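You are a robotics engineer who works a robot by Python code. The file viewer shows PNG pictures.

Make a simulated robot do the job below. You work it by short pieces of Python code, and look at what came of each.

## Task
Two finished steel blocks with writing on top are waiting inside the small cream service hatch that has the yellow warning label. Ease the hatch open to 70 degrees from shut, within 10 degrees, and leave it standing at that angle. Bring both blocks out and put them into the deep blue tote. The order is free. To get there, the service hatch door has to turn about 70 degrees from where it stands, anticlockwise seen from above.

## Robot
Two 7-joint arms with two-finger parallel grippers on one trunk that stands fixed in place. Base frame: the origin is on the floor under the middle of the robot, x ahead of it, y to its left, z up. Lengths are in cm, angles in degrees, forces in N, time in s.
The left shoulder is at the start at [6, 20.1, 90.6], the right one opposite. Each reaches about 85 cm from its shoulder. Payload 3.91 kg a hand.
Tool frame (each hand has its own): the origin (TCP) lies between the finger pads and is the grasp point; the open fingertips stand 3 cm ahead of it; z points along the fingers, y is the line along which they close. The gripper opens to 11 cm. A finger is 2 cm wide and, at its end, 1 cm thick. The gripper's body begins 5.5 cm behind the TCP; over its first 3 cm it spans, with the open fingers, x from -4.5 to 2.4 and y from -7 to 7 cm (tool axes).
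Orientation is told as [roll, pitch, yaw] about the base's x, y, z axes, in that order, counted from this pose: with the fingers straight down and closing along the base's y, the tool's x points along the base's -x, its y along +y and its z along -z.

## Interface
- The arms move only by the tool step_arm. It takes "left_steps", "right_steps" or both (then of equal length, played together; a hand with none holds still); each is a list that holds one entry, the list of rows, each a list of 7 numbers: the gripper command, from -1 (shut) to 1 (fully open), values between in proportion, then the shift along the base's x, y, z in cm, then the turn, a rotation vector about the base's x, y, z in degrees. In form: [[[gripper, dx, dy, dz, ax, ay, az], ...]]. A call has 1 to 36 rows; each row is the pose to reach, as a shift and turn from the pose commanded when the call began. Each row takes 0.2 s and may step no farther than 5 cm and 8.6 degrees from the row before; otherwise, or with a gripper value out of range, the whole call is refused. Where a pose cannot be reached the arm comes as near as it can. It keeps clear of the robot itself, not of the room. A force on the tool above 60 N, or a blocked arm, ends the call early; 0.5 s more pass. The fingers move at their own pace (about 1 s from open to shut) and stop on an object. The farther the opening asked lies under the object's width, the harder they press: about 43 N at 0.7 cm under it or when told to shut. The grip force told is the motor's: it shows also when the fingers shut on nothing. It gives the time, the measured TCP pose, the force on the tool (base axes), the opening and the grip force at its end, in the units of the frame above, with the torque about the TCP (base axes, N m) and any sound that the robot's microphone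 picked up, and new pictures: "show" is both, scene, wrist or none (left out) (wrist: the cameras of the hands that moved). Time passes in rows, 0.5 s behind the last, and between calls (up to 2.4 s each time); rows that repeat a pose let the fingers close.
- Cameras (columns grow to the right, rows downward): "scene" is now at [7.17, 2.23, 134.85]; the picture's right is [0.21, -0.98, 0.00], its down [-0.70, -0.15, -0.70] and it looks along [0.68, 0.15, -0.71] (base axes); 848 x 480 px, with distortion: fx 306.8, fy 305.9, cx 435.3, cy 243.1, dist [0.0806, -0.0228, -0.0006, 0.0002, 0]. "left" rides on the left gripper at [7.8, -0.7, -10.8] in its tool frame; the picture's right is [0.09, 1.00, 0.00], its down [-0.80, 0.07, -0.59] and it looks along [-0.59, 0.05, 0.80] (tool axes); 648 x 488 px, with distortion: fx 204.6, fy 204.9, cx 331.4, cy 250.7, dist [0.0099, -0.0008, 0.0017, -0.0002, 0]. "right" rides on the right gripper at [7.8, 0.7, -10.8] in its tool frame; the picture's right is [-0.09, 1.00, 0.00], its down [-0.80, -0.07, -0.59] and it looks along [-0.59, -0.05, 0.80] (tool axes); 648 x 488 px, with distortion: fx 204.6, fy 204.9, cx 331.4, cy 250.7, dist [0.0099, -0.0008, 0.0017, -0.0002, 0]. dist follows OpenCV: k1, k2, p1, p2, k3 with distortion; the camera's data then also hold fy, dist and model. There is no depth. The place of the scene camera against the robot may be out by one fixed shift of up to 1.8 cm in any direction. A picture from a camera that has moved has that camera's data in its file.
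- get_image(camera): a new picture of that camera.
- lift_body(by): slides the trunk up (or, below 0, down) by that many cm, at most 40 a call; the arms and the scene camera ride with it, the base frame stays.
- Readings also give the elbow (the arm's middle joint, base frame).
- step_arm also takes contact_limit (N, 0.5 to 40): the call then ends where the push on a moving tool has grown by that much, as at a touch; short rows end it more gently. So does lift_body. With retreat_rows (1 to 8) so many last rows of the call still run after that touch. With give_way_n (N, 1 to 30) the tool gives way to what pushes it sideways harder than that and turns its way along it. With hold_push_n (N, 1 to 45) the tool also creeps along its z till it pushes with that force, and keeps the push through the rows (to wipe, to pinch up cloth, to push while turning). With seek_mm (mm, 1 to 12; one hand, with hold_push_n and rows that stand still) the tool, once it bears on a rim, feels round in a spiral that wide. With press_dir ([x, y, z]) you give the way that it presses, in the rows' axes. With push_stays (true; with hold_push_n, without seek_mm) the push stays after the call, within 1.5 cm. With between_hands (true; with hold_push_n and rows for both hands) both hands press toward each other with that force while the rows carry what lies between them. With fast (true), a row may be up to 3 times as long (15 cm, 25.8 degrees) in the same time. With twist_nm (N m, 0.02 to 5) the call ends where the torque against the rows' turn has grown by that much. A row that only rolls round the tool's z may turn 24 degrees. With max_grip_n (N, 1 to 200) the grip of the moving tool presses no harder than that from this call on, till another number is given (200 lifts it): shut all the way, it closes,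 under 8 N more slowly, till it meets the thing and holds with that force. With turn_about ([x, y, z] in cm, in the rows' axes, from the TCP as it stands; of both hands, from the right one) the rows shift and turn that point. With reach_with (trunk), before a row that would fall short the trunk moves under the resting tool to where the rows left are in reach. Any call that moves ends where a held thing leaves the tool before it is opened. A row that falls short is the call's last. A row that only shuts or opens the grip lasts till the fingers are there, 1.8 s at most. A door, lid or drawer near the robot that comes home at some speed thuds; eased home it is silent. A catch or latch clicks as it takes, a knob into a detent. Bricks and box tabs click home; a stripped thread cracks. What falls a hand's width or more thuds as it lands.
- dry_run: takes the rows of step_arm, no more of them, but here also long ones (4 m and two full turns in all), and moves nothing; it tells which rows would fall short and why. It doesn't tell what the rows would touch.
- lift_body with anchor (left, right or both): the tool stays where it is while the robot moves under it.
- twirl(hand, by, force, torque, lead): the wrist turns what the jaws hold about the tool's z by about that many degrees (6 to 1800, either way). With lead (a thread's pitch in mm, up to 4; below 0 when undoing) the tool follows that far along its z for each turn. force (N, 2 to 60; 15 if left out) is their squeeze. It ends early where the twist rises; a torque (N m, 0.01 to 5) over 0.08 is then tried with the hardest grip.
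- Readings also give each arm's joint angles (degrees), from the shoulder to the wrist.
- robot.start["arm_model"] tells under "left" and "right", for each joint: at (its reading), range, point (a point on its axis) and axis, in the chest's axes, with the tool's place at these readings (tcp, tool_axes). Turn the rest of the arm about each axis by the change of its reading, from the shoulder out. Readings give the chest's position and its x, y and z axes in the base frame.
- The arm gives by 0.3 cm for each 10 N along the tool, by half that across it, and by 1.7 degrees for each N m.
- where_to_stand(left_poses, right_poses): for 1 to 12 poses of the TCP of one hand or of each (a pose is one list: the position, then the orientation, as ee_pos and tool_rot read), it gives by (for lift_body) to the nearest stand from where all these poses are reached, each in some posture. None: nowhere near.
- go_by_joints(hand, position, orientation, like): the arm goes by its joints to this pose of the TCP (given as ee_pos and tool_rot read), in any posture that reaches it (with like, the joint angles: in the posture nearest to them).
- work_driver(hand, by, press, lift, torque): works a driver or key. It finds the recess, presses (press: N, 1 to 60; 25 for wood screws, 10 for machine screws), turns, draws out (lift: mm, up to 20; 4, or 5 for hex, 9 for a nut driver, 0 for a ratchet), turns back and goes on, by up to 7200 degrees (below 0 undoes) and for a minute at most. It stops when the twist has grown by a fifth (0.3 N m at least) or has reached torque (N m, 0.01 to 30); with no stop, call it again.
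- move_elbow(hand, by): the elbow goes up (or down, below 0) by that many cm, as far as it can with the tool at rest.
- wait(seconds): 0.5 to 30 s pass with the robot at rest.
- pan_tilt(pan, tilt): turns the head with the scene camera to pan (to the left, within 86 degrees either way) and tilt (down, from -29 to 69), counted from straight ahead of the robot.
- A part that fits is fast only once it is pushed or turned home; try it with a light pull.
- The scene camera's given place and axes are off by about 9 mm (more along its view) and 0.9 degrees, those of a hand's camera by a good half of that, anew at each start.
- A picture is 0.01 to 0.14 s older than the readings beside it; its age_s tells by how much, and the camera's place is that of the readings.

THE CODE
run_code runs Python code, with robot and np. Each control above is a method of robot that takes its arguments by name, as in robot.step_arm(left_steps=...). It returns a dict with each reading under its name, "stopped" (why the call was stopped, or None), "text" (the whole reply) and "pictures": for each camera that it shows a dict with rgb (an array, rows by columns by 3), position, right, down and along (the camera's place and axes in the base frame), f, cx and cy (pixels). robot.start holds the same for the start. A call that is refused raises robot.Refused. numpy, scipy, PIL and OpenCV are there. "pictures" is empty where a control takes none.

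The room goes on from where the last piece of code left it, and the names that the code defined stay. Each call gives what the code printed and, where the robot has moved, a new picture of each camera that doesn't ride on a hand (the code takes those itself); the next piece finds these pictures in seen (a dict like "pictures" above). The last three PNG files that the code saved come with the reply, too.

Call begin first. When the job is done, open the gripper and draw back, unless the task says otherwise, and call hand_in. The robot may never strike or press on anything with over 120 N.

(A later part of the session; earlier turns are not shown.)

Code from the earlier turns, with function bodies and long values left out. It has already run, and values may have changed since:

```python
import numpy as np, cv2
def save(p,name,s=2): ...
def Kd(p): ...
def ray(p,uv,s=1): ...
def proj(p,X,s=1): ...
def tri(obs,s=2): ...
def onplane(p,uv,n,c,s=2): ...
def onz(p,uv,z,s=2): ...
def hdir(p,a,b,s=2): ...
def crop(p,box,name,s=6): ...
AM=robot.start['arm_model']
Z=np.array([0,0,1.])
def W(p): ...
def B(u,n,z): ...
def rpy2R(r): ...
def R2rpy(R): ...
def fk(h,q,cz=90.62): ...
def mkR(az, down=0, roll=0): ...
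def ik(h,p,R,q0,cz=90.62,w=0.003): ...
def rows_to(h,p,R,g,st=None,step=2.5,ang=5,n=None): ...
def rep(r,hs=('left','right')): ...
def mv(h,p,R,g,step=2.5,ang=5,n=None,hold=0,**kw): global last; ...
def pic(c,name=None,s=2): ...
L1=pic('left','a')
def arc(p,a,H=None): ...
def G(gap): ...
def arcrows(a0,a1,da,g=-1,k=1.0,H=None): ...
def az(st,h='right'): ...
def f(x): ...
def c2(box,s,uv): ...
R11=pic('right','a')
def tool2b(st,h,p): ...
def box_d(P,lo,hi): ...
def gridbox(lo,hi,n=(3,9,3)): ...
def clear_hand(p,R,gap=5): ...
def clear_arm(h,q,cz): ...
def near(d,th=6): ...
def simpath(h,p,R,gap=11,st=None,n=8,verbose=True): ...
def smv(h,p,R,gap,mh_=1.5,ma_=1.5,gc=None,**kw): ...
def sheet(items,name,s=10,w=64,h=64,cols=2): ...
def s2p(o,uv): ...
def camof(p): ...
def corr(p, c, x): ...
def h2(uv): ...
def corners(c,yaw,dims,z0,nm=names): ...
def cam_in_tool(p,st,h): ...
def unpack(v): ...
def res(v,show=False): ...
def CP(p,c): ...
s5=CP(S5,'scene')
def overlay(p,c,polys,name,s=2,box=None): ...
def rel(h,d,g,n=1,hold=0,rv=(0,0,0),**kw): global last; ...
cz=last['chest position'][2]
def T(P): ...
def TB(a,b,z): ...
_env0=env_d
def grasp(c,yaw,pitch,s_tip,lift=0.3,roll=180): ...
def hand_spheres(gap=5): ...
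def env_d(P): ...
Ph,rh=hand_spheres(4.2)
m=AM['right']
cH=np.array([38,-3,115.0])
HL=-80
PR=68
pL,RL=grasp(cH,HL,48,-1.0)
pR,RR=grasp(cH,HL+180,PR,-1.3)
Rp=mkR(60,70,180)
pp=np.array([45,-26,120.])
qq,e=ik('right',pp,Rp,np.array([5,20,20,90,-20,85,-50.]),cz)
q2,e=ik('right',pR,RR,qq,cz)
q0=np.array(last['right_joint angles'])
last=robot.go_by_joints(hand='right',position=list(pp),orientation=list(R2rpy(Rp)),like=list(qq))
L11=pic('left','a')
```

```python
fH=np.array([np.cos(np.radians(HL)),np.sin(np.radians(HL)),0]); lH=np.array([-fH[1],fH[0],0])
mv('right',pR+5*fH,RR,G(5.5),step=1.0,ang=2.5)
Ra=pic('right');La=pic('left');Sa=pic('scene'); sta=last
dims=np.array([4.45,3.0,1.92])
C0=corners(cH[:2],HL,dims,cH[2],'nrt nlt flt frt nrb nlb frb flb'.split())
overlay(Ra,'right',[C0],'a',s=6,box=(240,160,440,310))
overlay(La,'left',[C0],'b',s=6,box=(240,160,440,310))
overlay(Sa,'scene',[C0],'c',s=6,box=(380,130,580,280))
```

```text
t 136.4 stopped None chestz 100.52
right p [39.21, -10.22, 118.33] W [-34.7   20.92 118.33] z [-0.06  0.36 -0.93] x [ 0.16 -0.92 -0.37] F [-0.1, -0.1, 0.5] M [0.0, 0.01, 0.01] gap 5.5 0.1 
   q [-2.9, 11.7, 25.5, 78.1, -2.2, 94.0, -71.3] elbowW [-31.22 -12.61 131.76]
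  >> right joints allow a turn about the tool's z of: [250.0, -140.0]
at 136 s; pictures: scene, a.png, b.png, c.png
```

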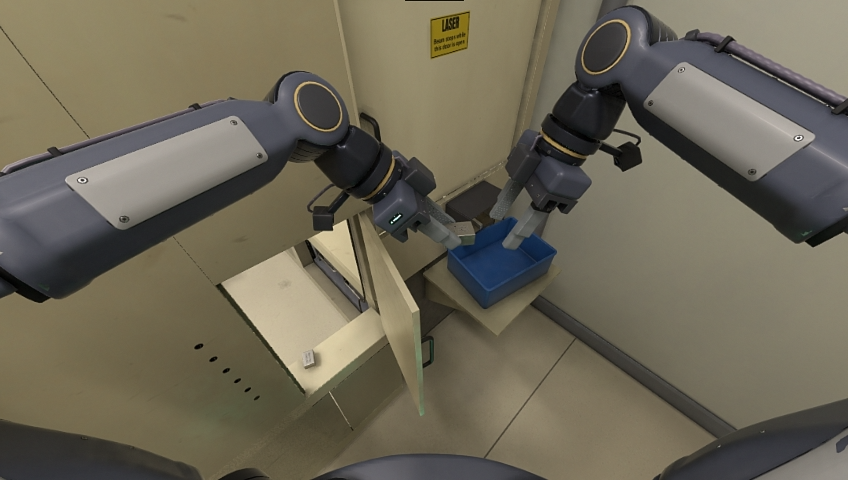

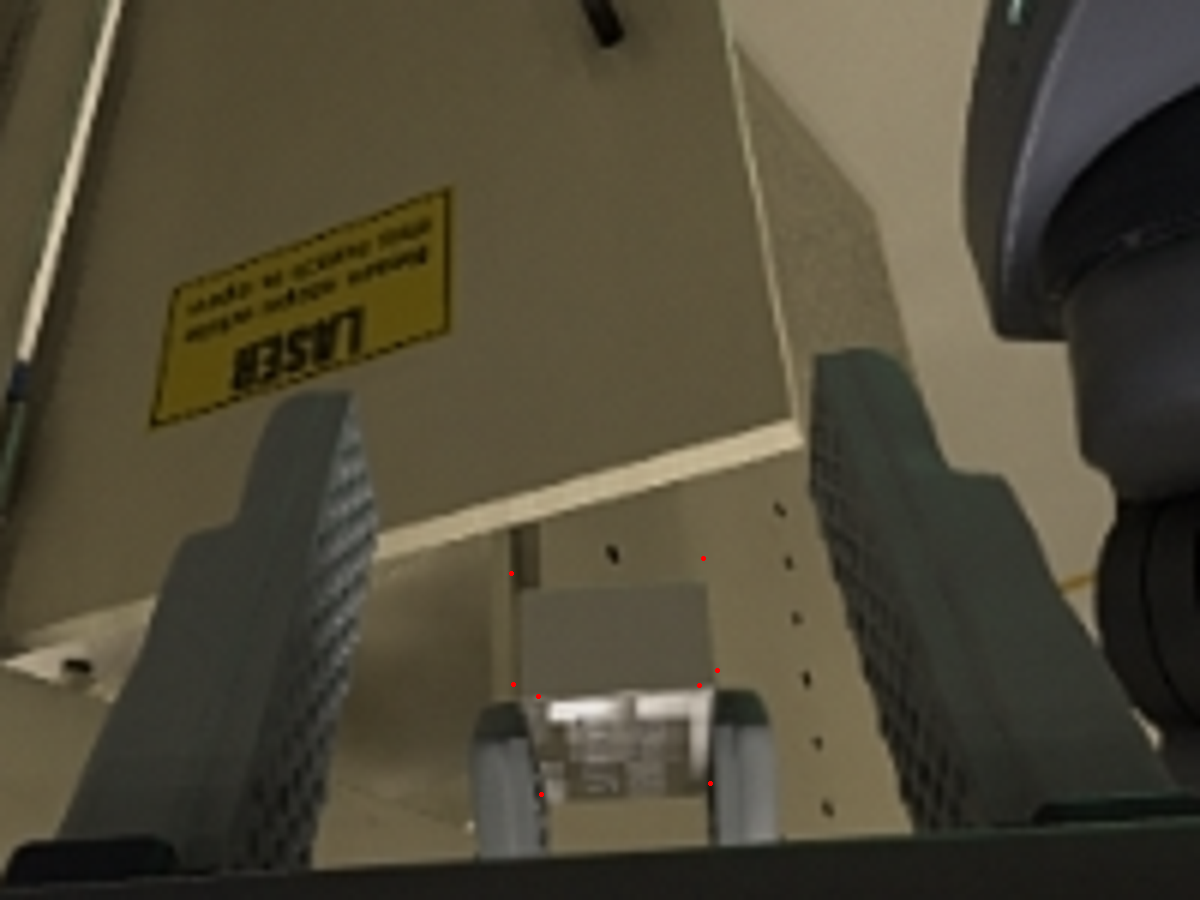

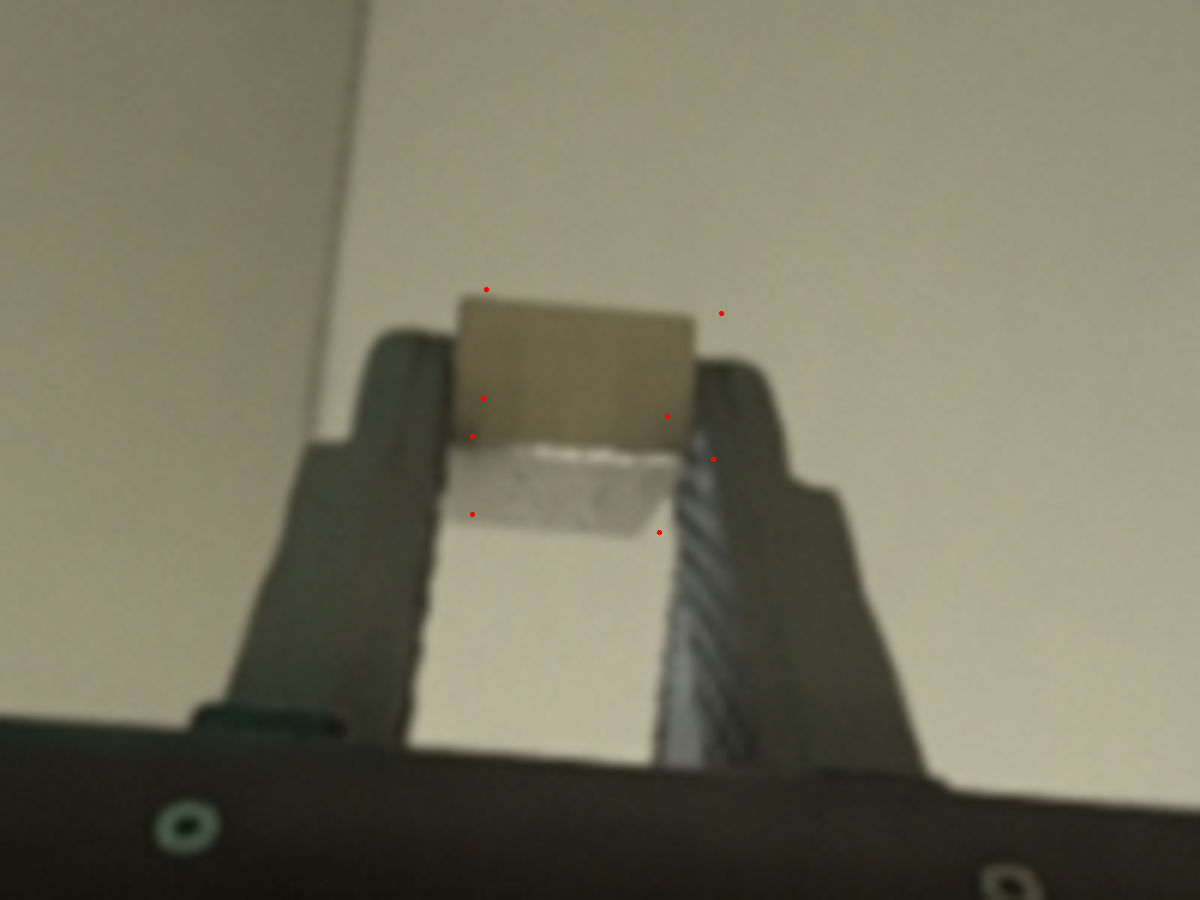

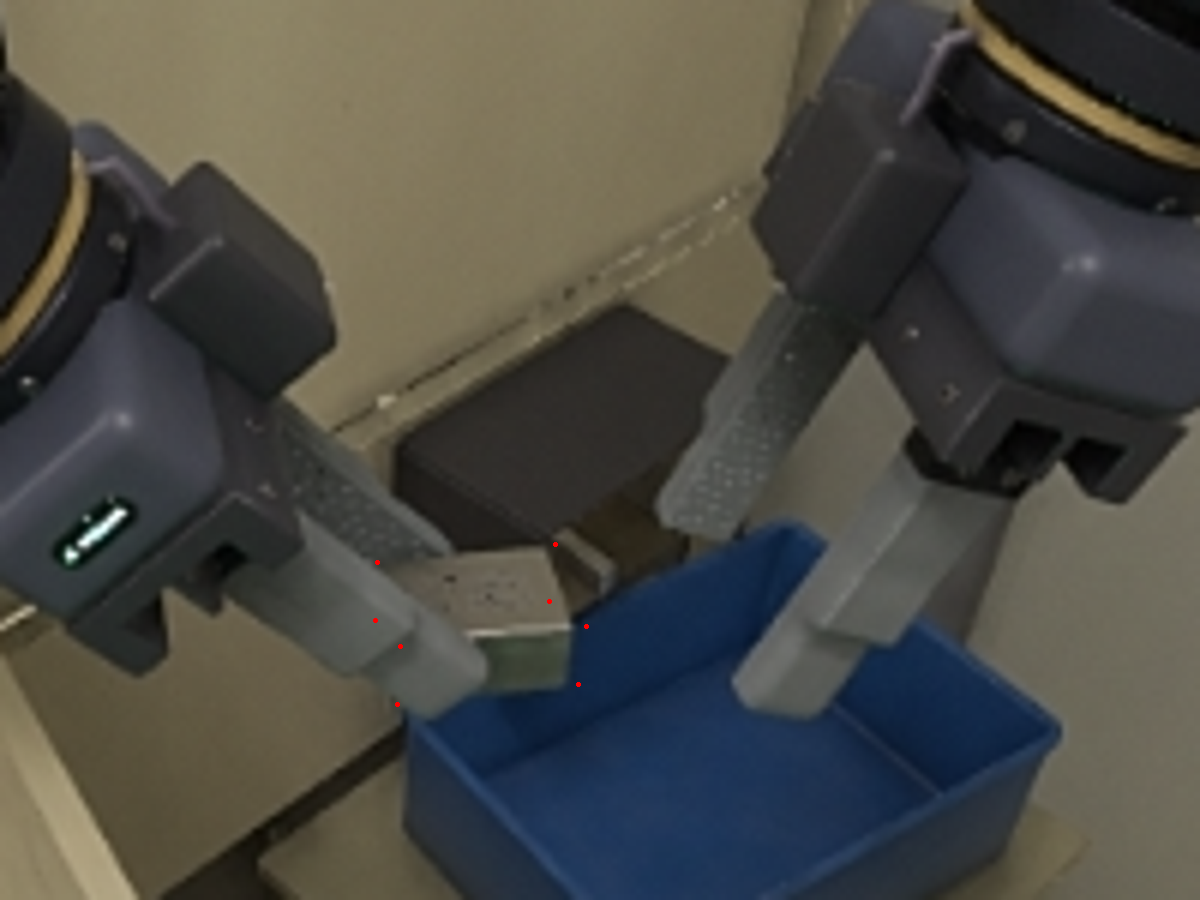

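```python
mv('right',pR+0.4*fH,RR,G(4.6),step=0.4,contact_limit=4)
Ra=pic('right');Sa=pic('scene')
overlay(Ra,'right',[C0],'a',s=6,box=(240,160,440,310))
overlay(Sa,'scene',[],'c',s=8,box=(400,150,550,270))
```

```text
t 139.1 stopped None chestz 100.53
right p [38.68, -5.87, 118.27] W [-31.22  23.58 118.27] z [-0.07  0.37 -0.93] x [ 0.16 -0.91 -0.38] F [-0.6, 0.0, -0.2] M [0.02, -0.01, 0.01] gap 4.59 0.0 
   q [-5.0, 14.5, 31.3, 78.5, -3.9, 91.2, -63.5] elbowW [-32.21 -11.06 131.81]
  >> right joints allow a turn about the tool's z of: [240.0, -150.0]
at 139 s; pictures: scene, a.png, c.png
```

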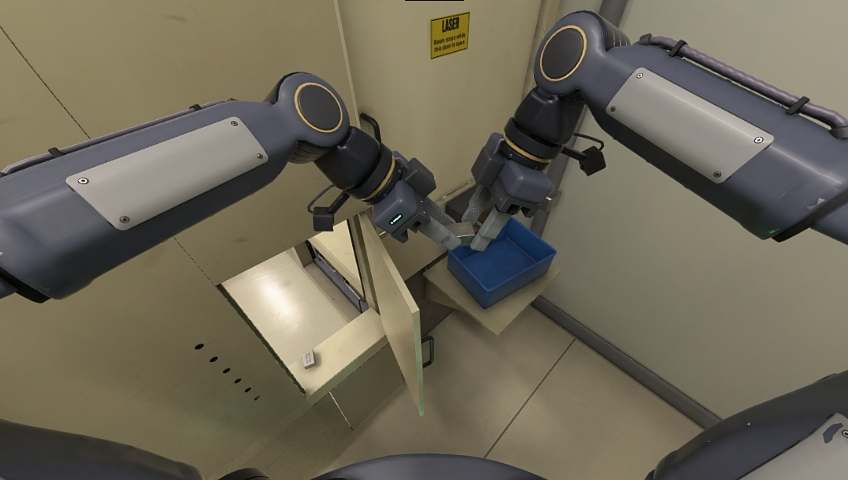

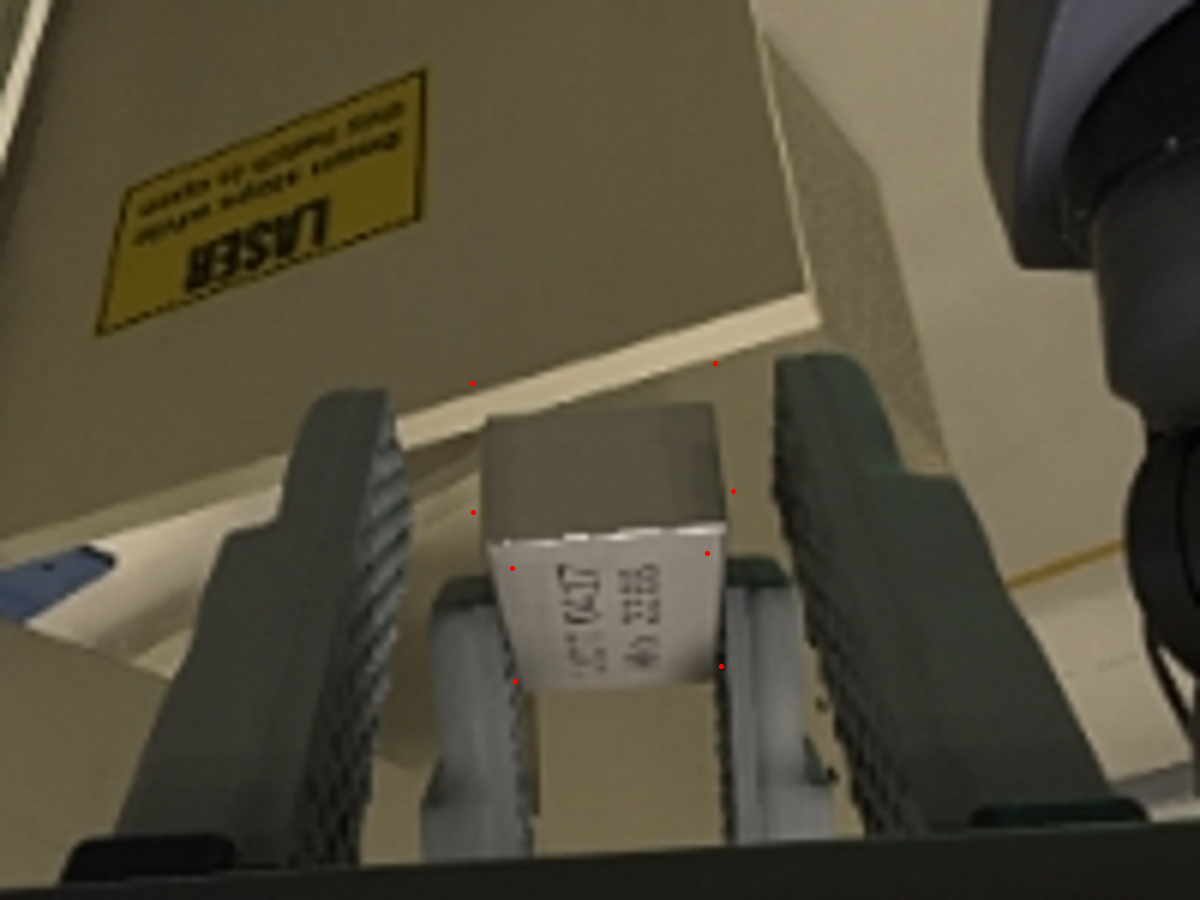

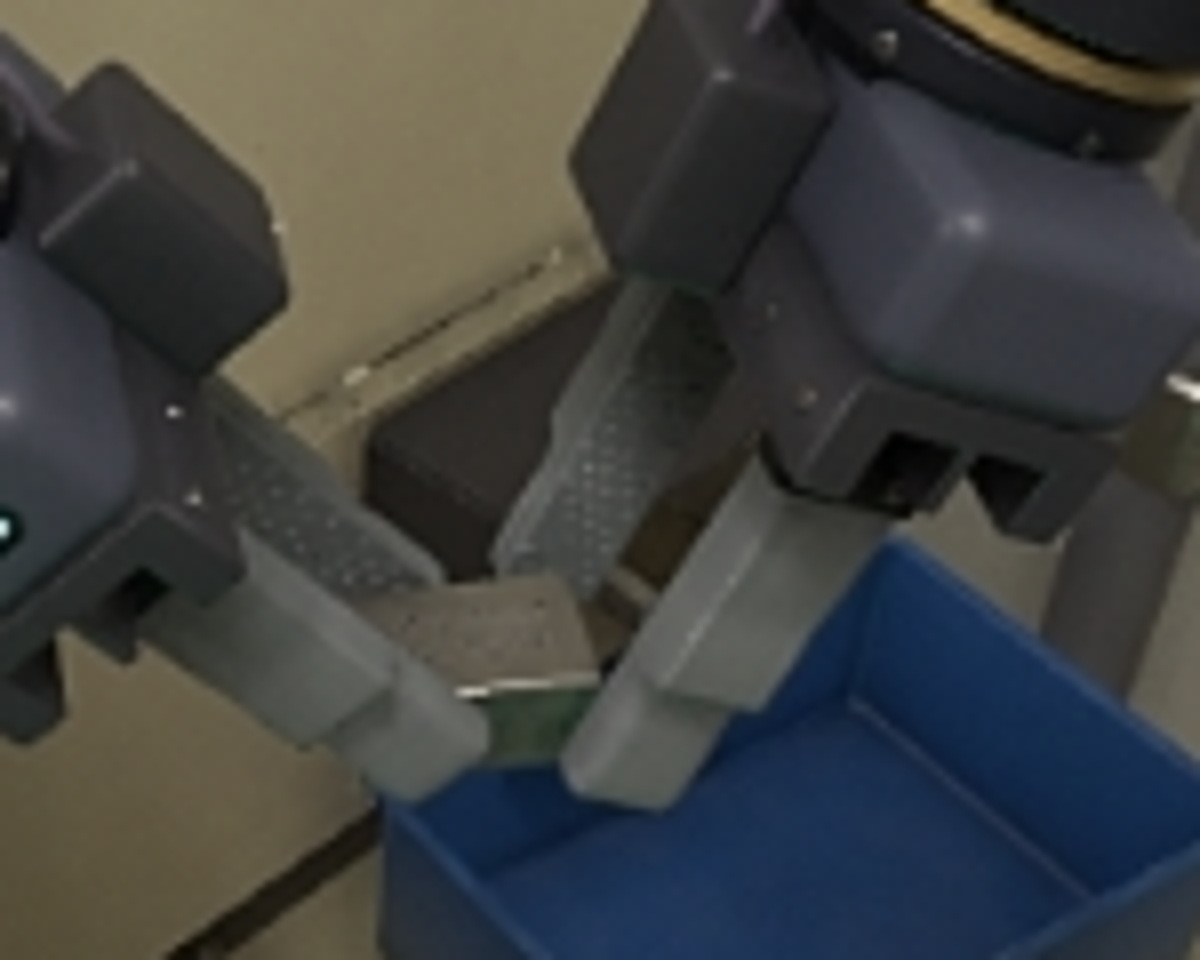

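```python
rel('right',-0.55*fH-0.35*Z+0.17*RR[:,1],G(4.6),n=3,contact_limit=4)
Sb=pic('scene'); overlay(Sb,'scene',[],'b',s=8,box=(400,150,550,270))
```

```text
t 140.1 stopped None chestz 100.53
right p [38.27, -5.08, 117.93] W [-30.36  23.84 117.93] z [-0.07  0.37 -0.93] x [ 0.16 -0.91 -0.38] F [-0.2, -0.4, 0.4] M [-0.01, -0.03, 0.0] gap 4.59 0.0 
   q [-5.6, 14.6, 31.5, 79.5, -3.9, 90.2, -62.7] elbowW [-31.87 -10.88 131.63]
  >> right joints allow a turn about the tool's z of: [240.0, -150.0]
at 140 s; pictures: scene, b.png
```

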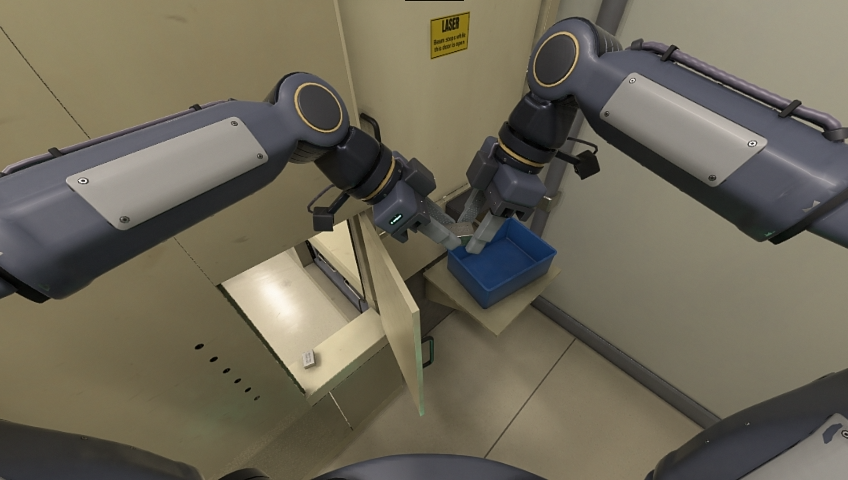

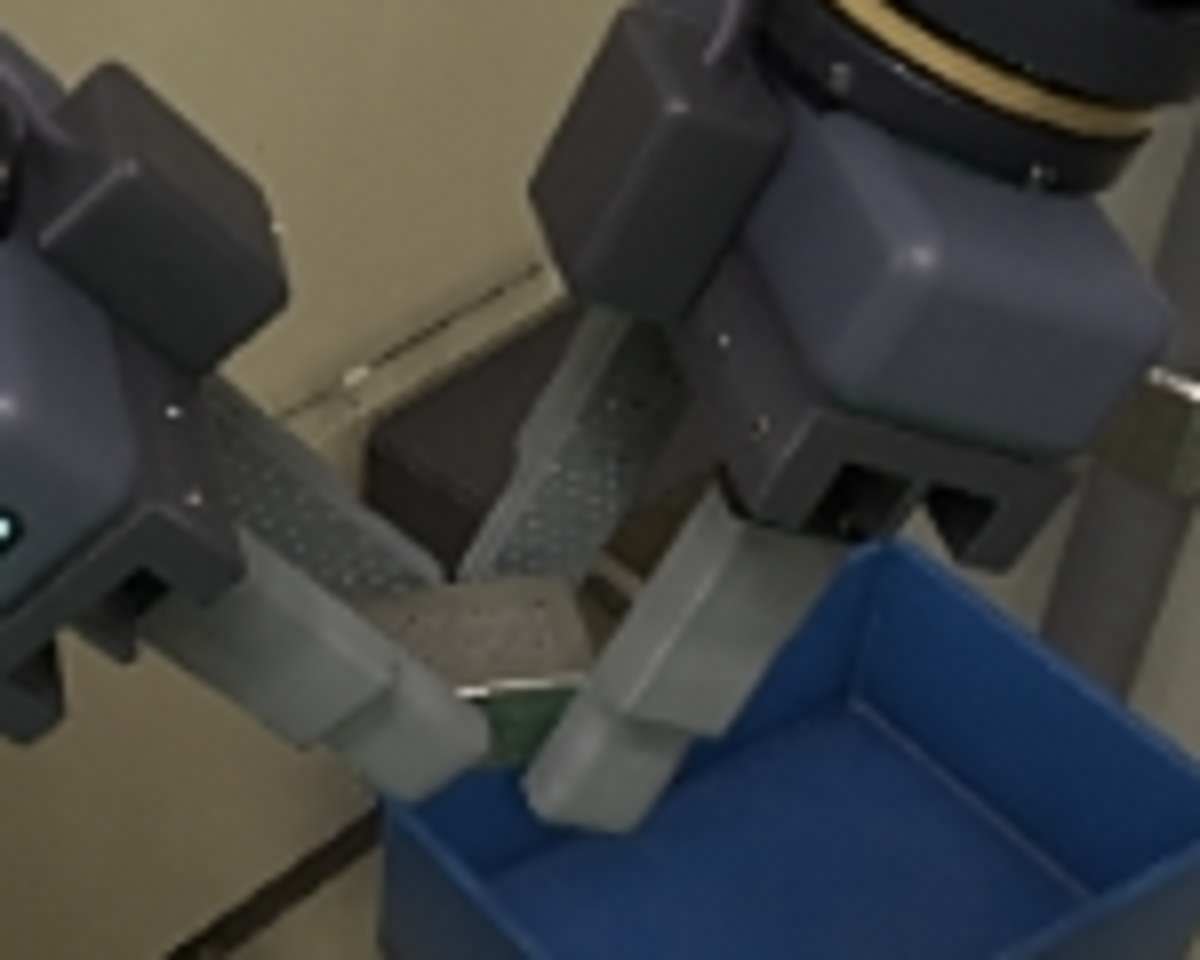

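```python
last=robot.step_arm(right_steps=[[[-1,0,0,0,0,0,0]]*4],max_grip_n=45); rep(last)
Rb=pic('right');Sb=pic('scene')
overlay(Rb,'right',[],'a',s=6,box=(240,160,440,310)); overlay(Sb,'scene',[],'b',s=8,box=(400,150,550,270))
stH=last
```

```text
t 141.5 stopped None chestz 100.53
left p [37.35, -0.07, 118.12] W [-26.14  26.68 118.12] z [ 0.11 -0.66 -0.74] x [-0.13  0.73 -0.67] F [0.0, -0.4, -0.9] M [0.06, 0.02, 0.0] gap 2.92 43.3 
   q [-26.6, 5.2, 4.9, 94.4, 16.1, 64.2, -54.8] elbowW [ 15.94  27.48 132.79]
right p [38.28, -5.04, 117.86] W [-30.34  23.88 117.86] z [-0.07  0.37 -0.93] x [ 0.16 -0.91 -0.37] F [-0.6, 0.5, -0.2] M [-0.06, -0.01, -0.02] gap 2.97 42.9 
   q [-5.6, 14.4, 31.5, 79.8, -4.0, 89.9, -62.7] elbowW [-32.   -11.33 131.75]
  >> right joints allow a turn about the tool's z of: [240.0, -150.0]
at 142 s; pictures: scene, a.png, b.png
```

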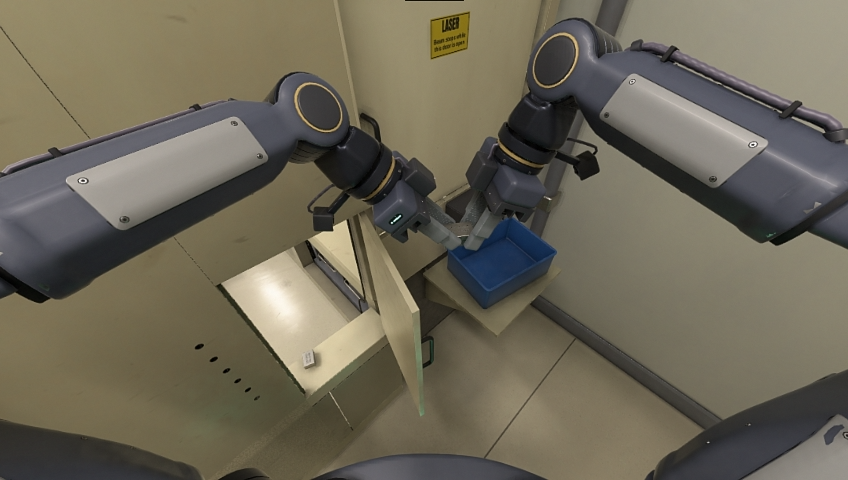

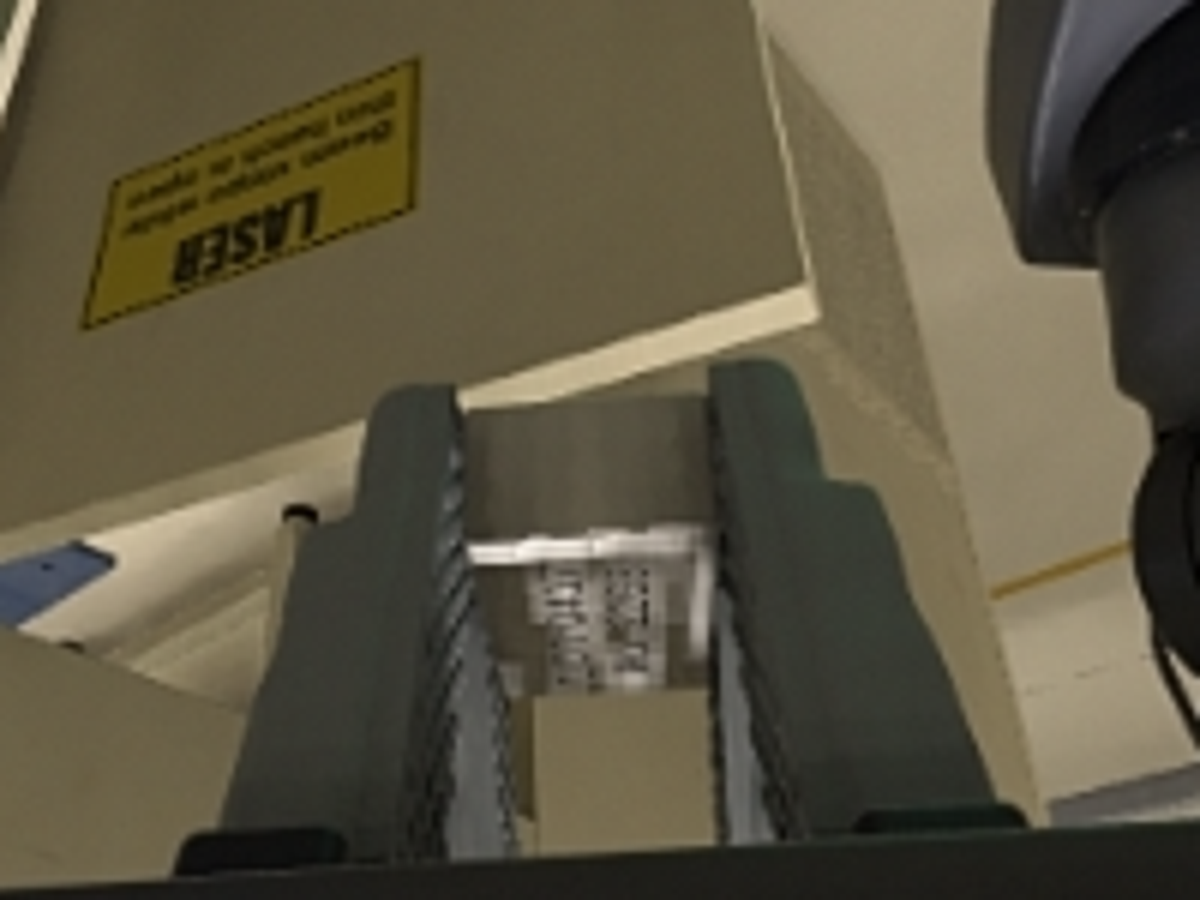

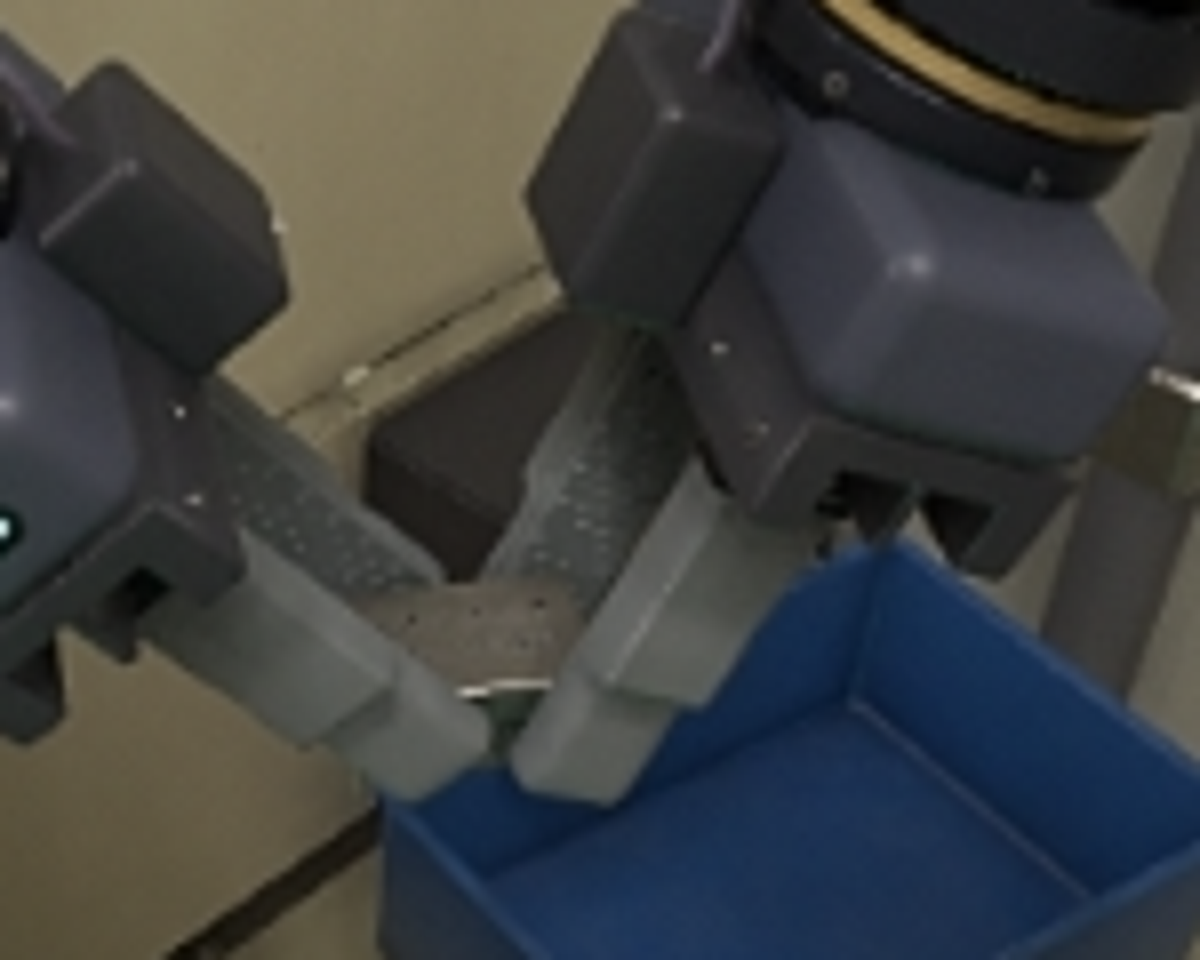

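```python
last=robot.step_arm(left_steps=[[[G(4.5),0,0,0,0,0,0]]*4]); rep(last)
rel('left',-7*fH+1*Z,G(4.5),n=12)
rep(last,('right',))
Rc=pic('right');Sb=pic('scene')
overlay(Rc,'right',[],'a',s=6,box=(240,160,440,310)); overlay(Sb,'scene',[],'b',s=8,box=(400,150,550,270))
```

```text
t 142.9 stopped None chestz 100.53
left p [37.36, -0.08, 118.08] W [-26.15  26.68 118.08] z [ 0.11 -0.66 -0.74] x [-0.13  0.73 -0.67] F [-1.1, -0.1, 0.1] M [-0.01, -0.01, -0.02] gap 4.52 0.1 
   q [-26.6, 5.1, 4.9, 94.4, 16.1, 64.2, -54.7] elbowW [ 15.94  27.48 132.79]
right p [38.28, -5.04, 117.83] W [-30.34  23.88 117.83] z [-0.06  0.37 -0.93] x [ 0.16 -0.91 -0.37] F [0.5, 0.0, 0.6] M [-0.06, -0.03, 0.0] gap 2.97 43.1 
   q [-5.6, 14.4, 31.5, 79.8, -4.0, 89.9, -62.8] elbowW [-32.   -11.33 131.75]
  >> left joints allow a turn about the tool's z of: [120.0, -230.0]
t 146.0 stopped None chestz 100.53
left p [36.26, 6.78, 119.1] W [-20.47  30.69 119.1 ] z [ 0.11 -0.66 -0.74] x [-0.13  0.73 -0.67] F [-0.1, -0.1, 0.0] M [-0.01, 0.01, 0.02] gap 4.52 0.1 
   q [-21.4, -1.9, 0.8, 95.6, 18.3, 72.5, -62.4] elbowW [ 19.35  25.89 132.06]
  >> left joints allow a turn about the tool's z of: [110.0, -230.0]
t 146.0 stopped None chestz 100.53
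right p [38.28, -5.03, 117.83] W [-30.34  23.88 117.83] z [-0.06  0.37 -0.93] x [ 0.16 -0.91 -0.37] F [0.4, -0.5, -0.4] M [-0.03, 0.0, 0.02] gap 2.97 42.9 
   q [-5.6, 14.4, 31.5, 79.8, -4.0, 89.9, -62.8] elbowW [-32.   -11.33 131.75]
  >> left joints allow a turn about the tool's z of: [110.0, -230.0]
at 146 s; pictures: scene, a.png, b.png
```

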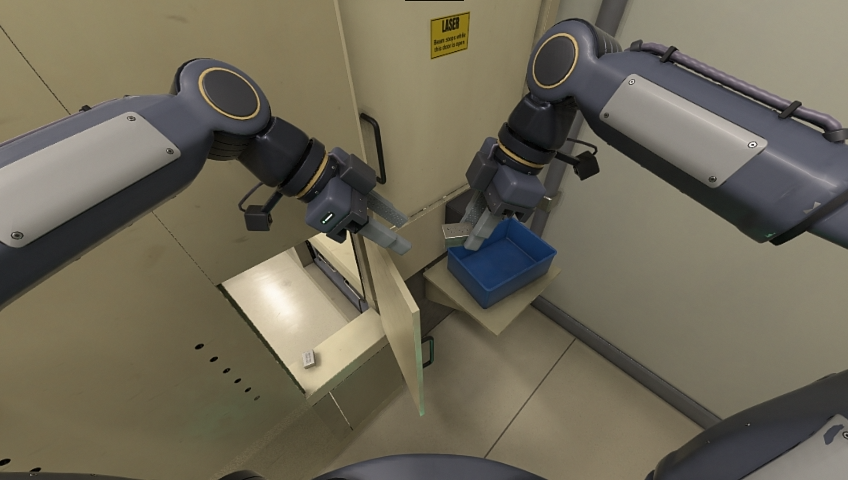

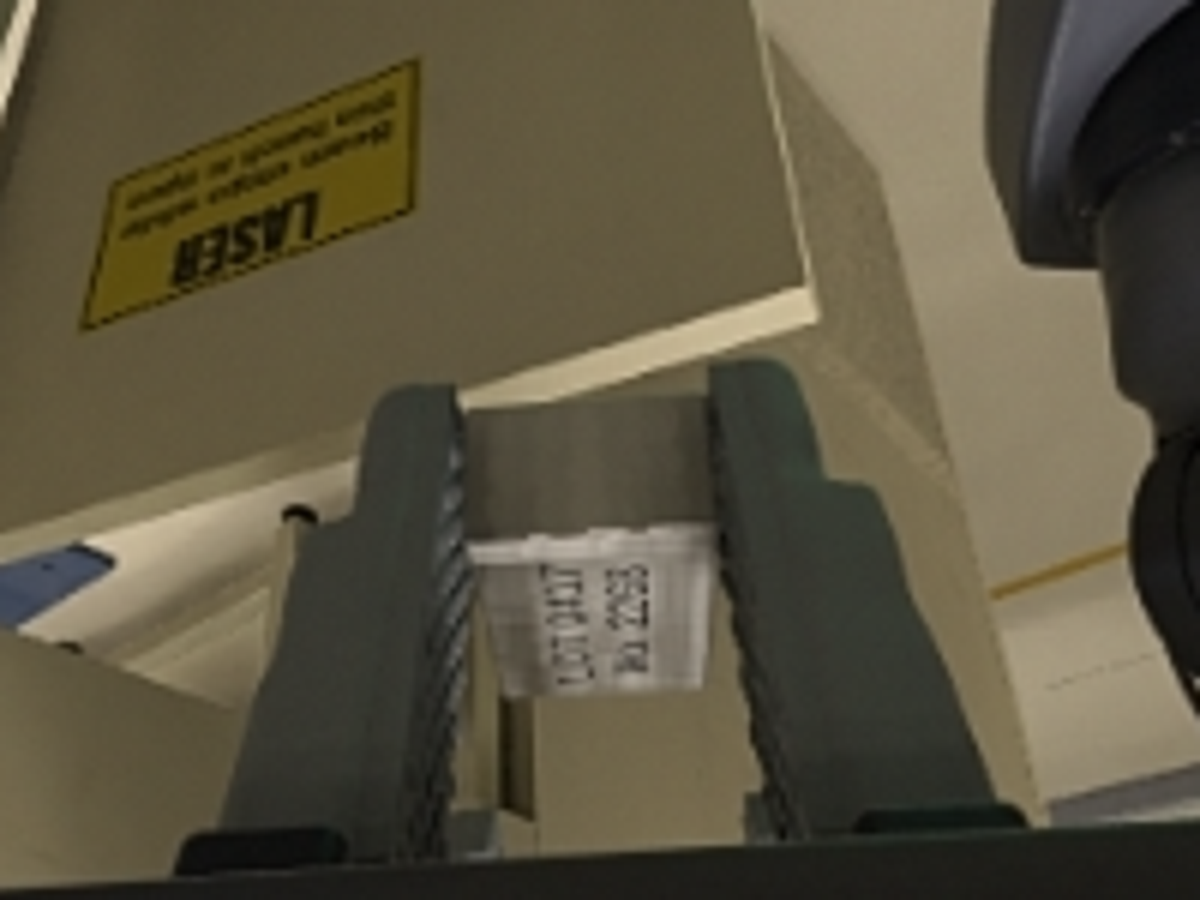

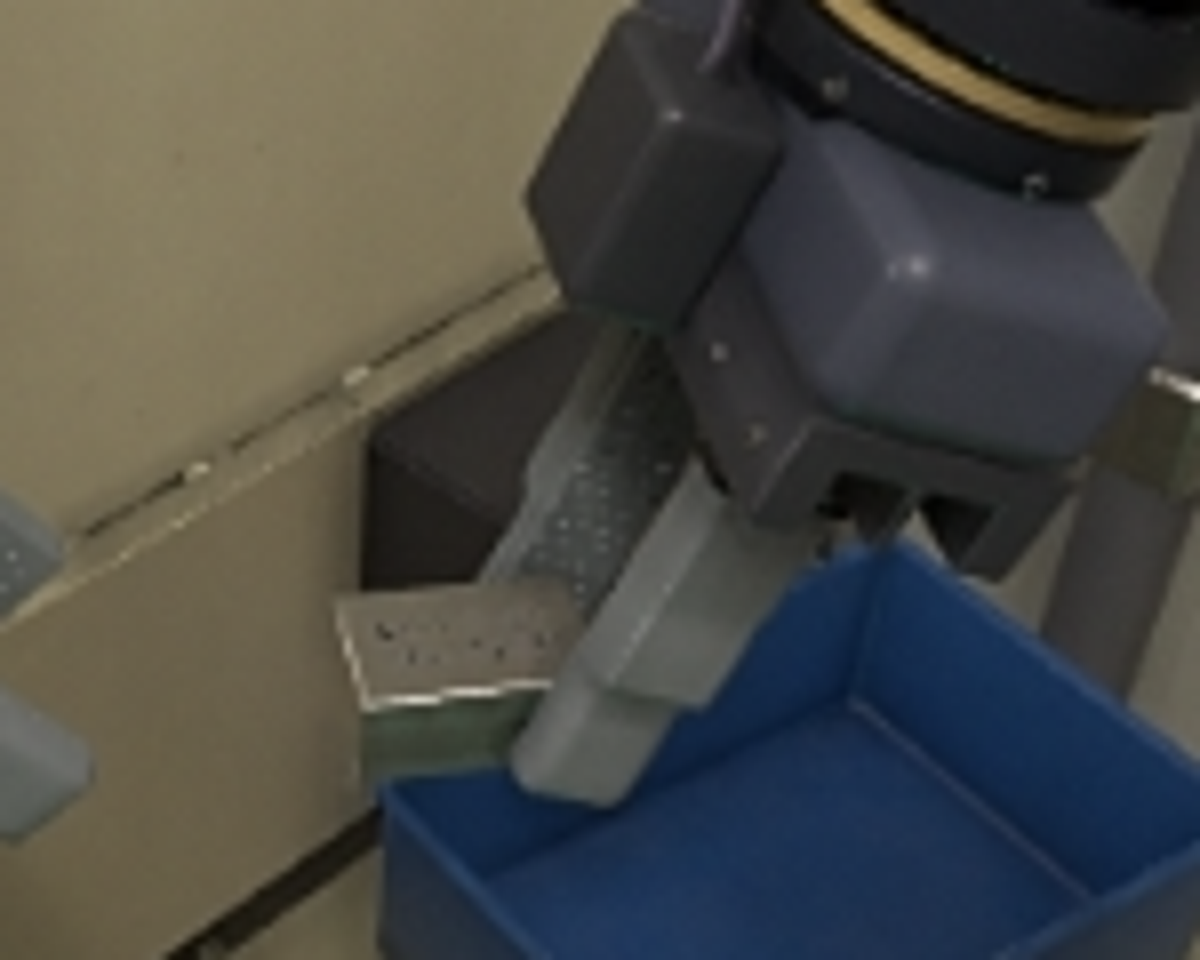

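```python
l11=CP(L11,'left'); r11=CP(R11,'right'); l1=CP(L1,'left')
for n,o in dict(chNLB=[(l11,(1064,134)),(s5,(1257,432)),(r11,(773,479))],chNLT=[(l11,(1075,226)),(s5,(1303,340)),(l1,(98,617))],chRT=[(l11,(1031,340)),(s5,(1448,312))],chRB=[(l11,(1024,264)),(s5,(1393,402))],
  tNear=[(l11,(885,108)),(s5,(1303,561)),(r11,(793,276))],tR=[(l11,(859,301)),(s5,(1590,532)),(r11,(439,400))],tL=[(l11,(1177,24)),(s5,(1183,433)),(r11,(815,480))],
  fFar=[(l11,(1011,219)),(s5,(1368,477)),(r11,(578,472))]).items():
    X,e=tri(o);print(n,X,W(X),T(X),e)
smv('left',B(-9,38,118),mkR(0,50,180),4.5,step=1.2,ang=3)
smv('right',[58,-26,117],mkR(35,PR,180),3,gc=-1,step=1.0,ang=2.5)
```

```text
chNLB [76.34 -9.9  74.8 ] [-60.4   47.72  74.8 ] [-10.34   5.01  74.8 ] [0.14 0.16 0.04]
chNLT [75.35 -9.37 86.32] [-59.33  47.38  86.32] [-11.33   4.48  86.32] [0.18 0.06 0.22]
chRT [ 89.35 -23.04  86.08] [-78.89  47.85  86.08] [ 7.83  8.41 86.08] [0.14 0.14]
chRB [ 89.67 -23.35  74.69] [-79.34  47.87  74.69] [ 8.27  8.5  74.69] [0.14 0.14]
tNear [ 60.92 -15.23  70.85] [-53.45  32.96  70.85] [-14.57 -10.75  70.85] [0.33 0.08 0.28]
tR [ 76.85 -39.28  71.61] [-81.78  27.57  71.61] [ 14.27 -11.04  71.61] [0.23 0.22 0.09]
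tL [78.72 -3.13 71.23] [-57.22  54.15  71.23] [-14.62  10.77  71.23] [0.08 0.12 0.15]
fFar [ 94.11 -27.32  61.58] [-85.28  48.27  61.58] [14.05  9.95 61.58] [0.28 0.1  0.19]
sim hand {} arm {} q [  9. -28.  28. 113. -18.  59.  17.] e 0.0
t 151.8 stopped None chestz 100.53
left p [33.38, 20.16, 118.11] W [ -8.88  37.97 118.11] z [ 0.64  0.01 -0.77] x [-0.77  0.   -0.64] F [0.7, -0.1, -0.2] M [-0.01, 0.0, 0.02] gap 4.52 0.0 
   q [4.1, -26.8, 26.0, 112.8, -21.5, 60.7, 21.0] elbowW [ 27.14  13.92 129.3 ]
  >> left joints allow a turn about the tool's z of: [220.0, -180.0]
   actual arm clearance {}
sim hand {} arm {} q [  3.  27.  13.  51. -15.  85. -32.] e 0.0
t 158.8 stopped None chestz 100.53
right p [58.1, -26.11, 116.97] W [-59.26  23.35 116.97] z [ 0.31  0.22 -0.93] x [-0.76 -0.54 -0.38] F [0.2, -0.4, 0.3] M [0.0, 0.05, -0.01] gap 2.97 42.9 
   q [3.6, 26.9, 12.4, 50.8, -14.1, 85.6, -32.9] elbowW [-37.37  -6.94 128.63]
  >> right joints allow a turn about the tool's z of: [220.0, -150.0]
   actual arm clearance {}
at 159 s; pictures: scene
```

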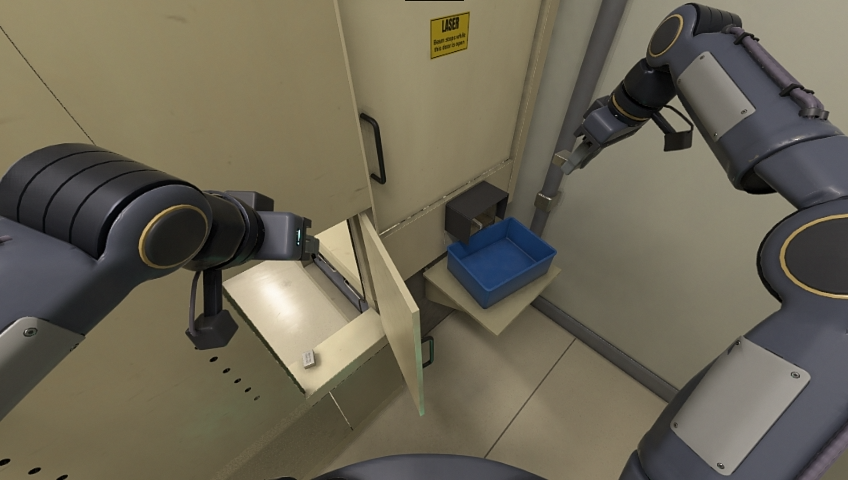

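```python
for c in (95,90,85,80):
    p,R,_=fk('left',last['left_joint angles'],c); print(c,near(clear_arm('left',last['left_joint angles'],c),8),near(clear_hand(p,R,4.5),8))
last=robot.lift_body(by=-20); rep(last)
pT,RT=grasp(TB(-6,-0.8,61.2),34,72,-1.2,lift=0.2)
print(pT,np.linalg.norm((pT-20.5*RT[:,2])[:2]-[6,-20.1]),near(clear_hand(pT,RT,4.2)))
smv('right',pT+Z*15+np.array([-1.5,-0.5,0]),RT,3,gc=-1,step=1.0,ang=2.5)
Rd=pic('right','a'); Sd=pic('scene')
```

```text
95 {} {}
90 {} {}
85 {} {}
80 {} {}
t 161.8 stopped None chestz 80.57
left p [33.26, 20.04, 98.11] W [-8.89 37.8  98.11] z [ 0.64  0.01 -0.77] x [-0.77  0.   -0.64] F [0.8, 0.7, -0.3] M [0.0, 0.03, 0.0] gap 4.52 0.2 
   q [4.1, -26.8, 26.1, 112.7, -21.4, 60.8, 20.8] elbowW [ 27.36  13.61 109.42]
right p [58.07, -26.1, 97.06] W [-59.24  23.33  97.06] z [ 0.31  0.22 -0.93] x [-0.76 -0.54 -0.38] F [0.2, 0.9, 0.0] M [-0.01, 0.03, 0.01] gap 2.97 42.8 
   q [3.7, 27.0, 12.7, 50.7, -14.3, 85.7, -32.8] elbowW [-37.33  -6.56 108.64]
[ 72.23 -17.92  64.44] 60.99192955470029 {'shelf': 1.6, 'chute': 4.0, 'tote': 1.3}
sim hand {'chute': 5.3} arm {} q [ -2.  58.   9.  33. -19.  76. -28.] e 0.0
t 167.1 stopped None chestz 80.57
right p [70.56, -18.42, 79.4] W [-62.46  37.63  79.4 ] z [ 0.26  0.17 -0.95] x [-0.79 -0.53 -0.31] F [0.1, -0.4, 1.3] M [-0.05, 0.05, 0.0] gap 2.97 43.2 
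   q [-1.9, 56.4, 8.7, 35.4, -19.0, 74.9, -27.9] elbowW [-42.23   6.62  98.76]
  >> right joints allow a turn about the tool's z of: [210.0, -150.0]
   actual arm clearance {}
at 167 s; pictures: scene, a.png
```

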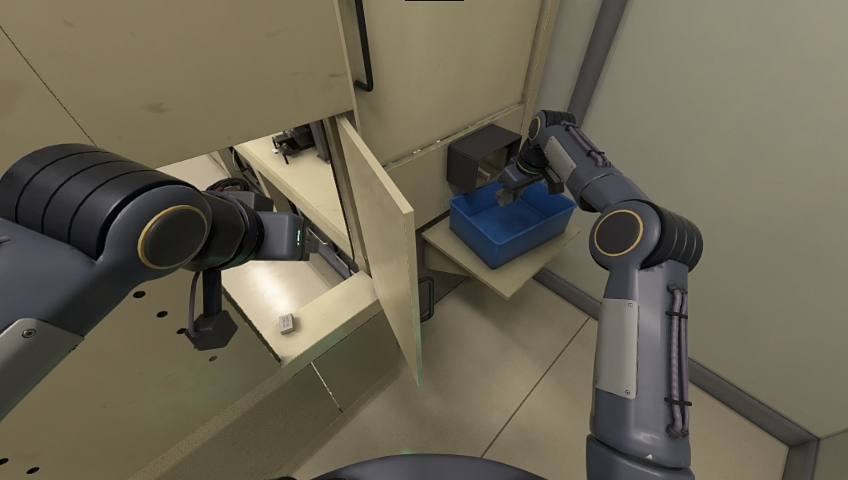

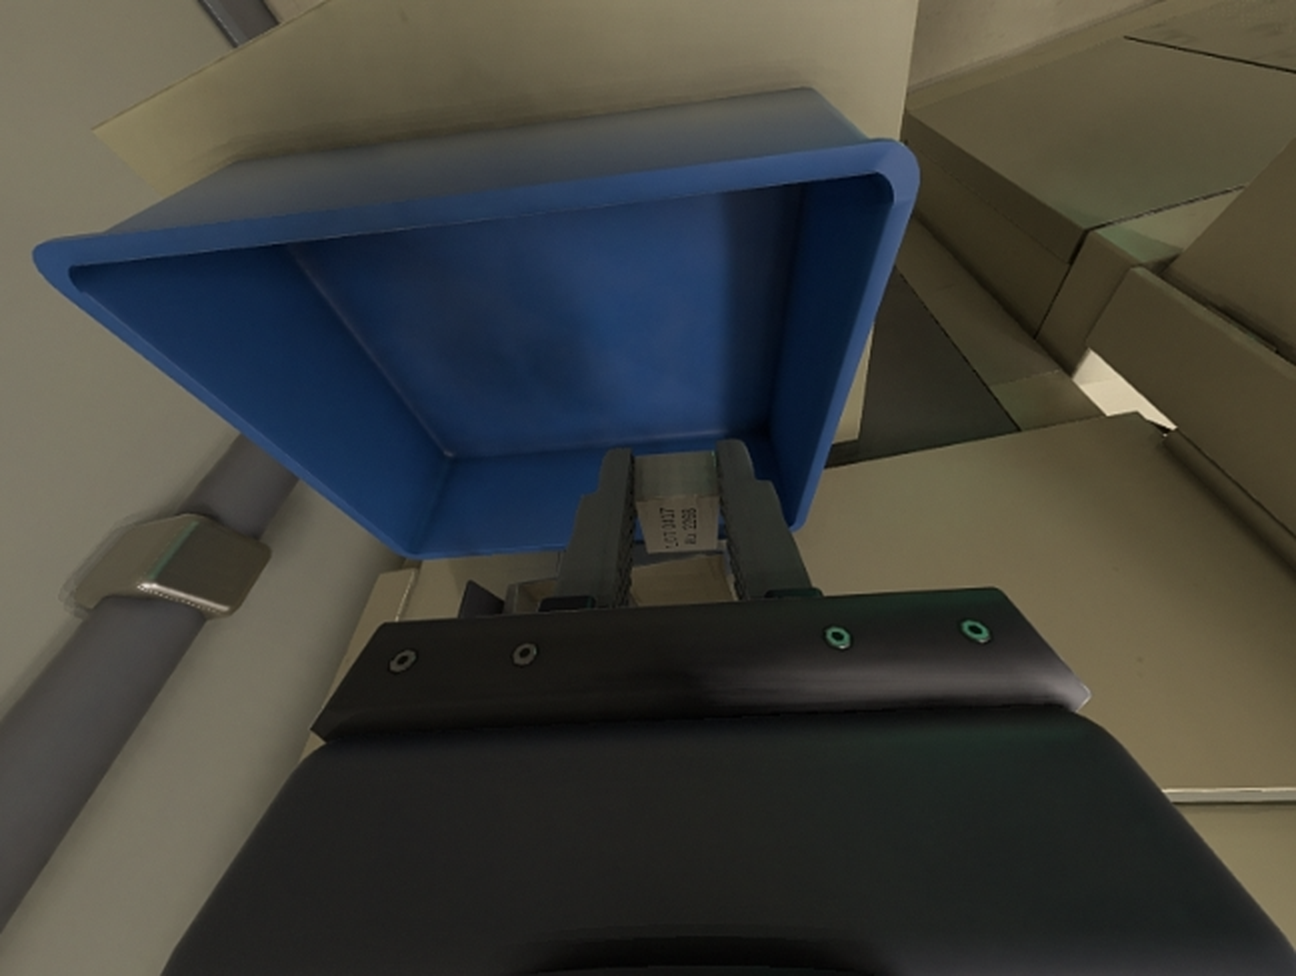

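```python
rd_=CP(Rd,'right')
for n,o in dict(fFar=[(rd_,(450,456)),(l11,(1011,219)),(s5,(1368,477)),(r11,(578,472))],innerNear=[(rd_,(888,178)),(r11,(788,286))],innerR=[(rd_,(68,268)),(r11,(448,403))],shelfR=[(rd_,(92,128)),(s5,(1574,610)),(r11,(419,335))]).items():
    X,e=tri(o);print(n,X,T(X),e)
for nm,uv in dict(nearIn1=(300,243),nearIn2=(800,183),nearOut1=(300,218),nearOut2=(800,152),leftIn1=(884,230),leftIn2=(800,490),leftOut=(905,230),rightIn=(250,412),farIn=(480,549)).items(): print(nm,T(onz(rd_,uv,71.2)))
for nm,uv in dict(fl1=(800,200),fl2=(770,425),fr=(300,265),ff=(600,444)).items(): print(nm,T(onz(rd_,uv,61.3)))
```

```text
fFar [ 93.98 -27.24  61.64] [13.91  9.89 61.64] [0.18 0.34 0.06 0.15]
innerNear [ 61.82 -15.3   70.92] [-14.01 -10.05  70.92] [0.08 0.08]
innerR [ 77.64 -38.84  70.9 ] [ 14.35 -10.14  70.9 ] [0.04 0.04]
shelfR [ 79.06 -44.77  60.04] [ 20.05 -12.29  60.04] [0.09 0.08 0.05]
nearIn1 [  5.55 -10.27  71.2 ]
nearIn2 [-11.09 -10.36  71.2 ]
nearOut1 [  4.97 -10.95  71.2 ]
nearOut2 [-10.95 -11.13  71.2 ]
leftIn1 [-14.21  -8.73  71.2 ]
leftIn2 [-13.96   5.8   71.2 ]
leftOut [-14.93  -8.65  71.2 ]
rightIn [13.57 -3.72 71.2 ]
farIn [ 8.77 10.15 71.2 ]
fl1 [-13.95  -6.51  61.3 ]
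fl2 [-14.32   9.62  61.3 ]
fr [14.27 -6.06 61.3 ]
ff [ 0.39 10.2  61.3 ]
at 167 s; pictures: none, as the robot has not moved
```

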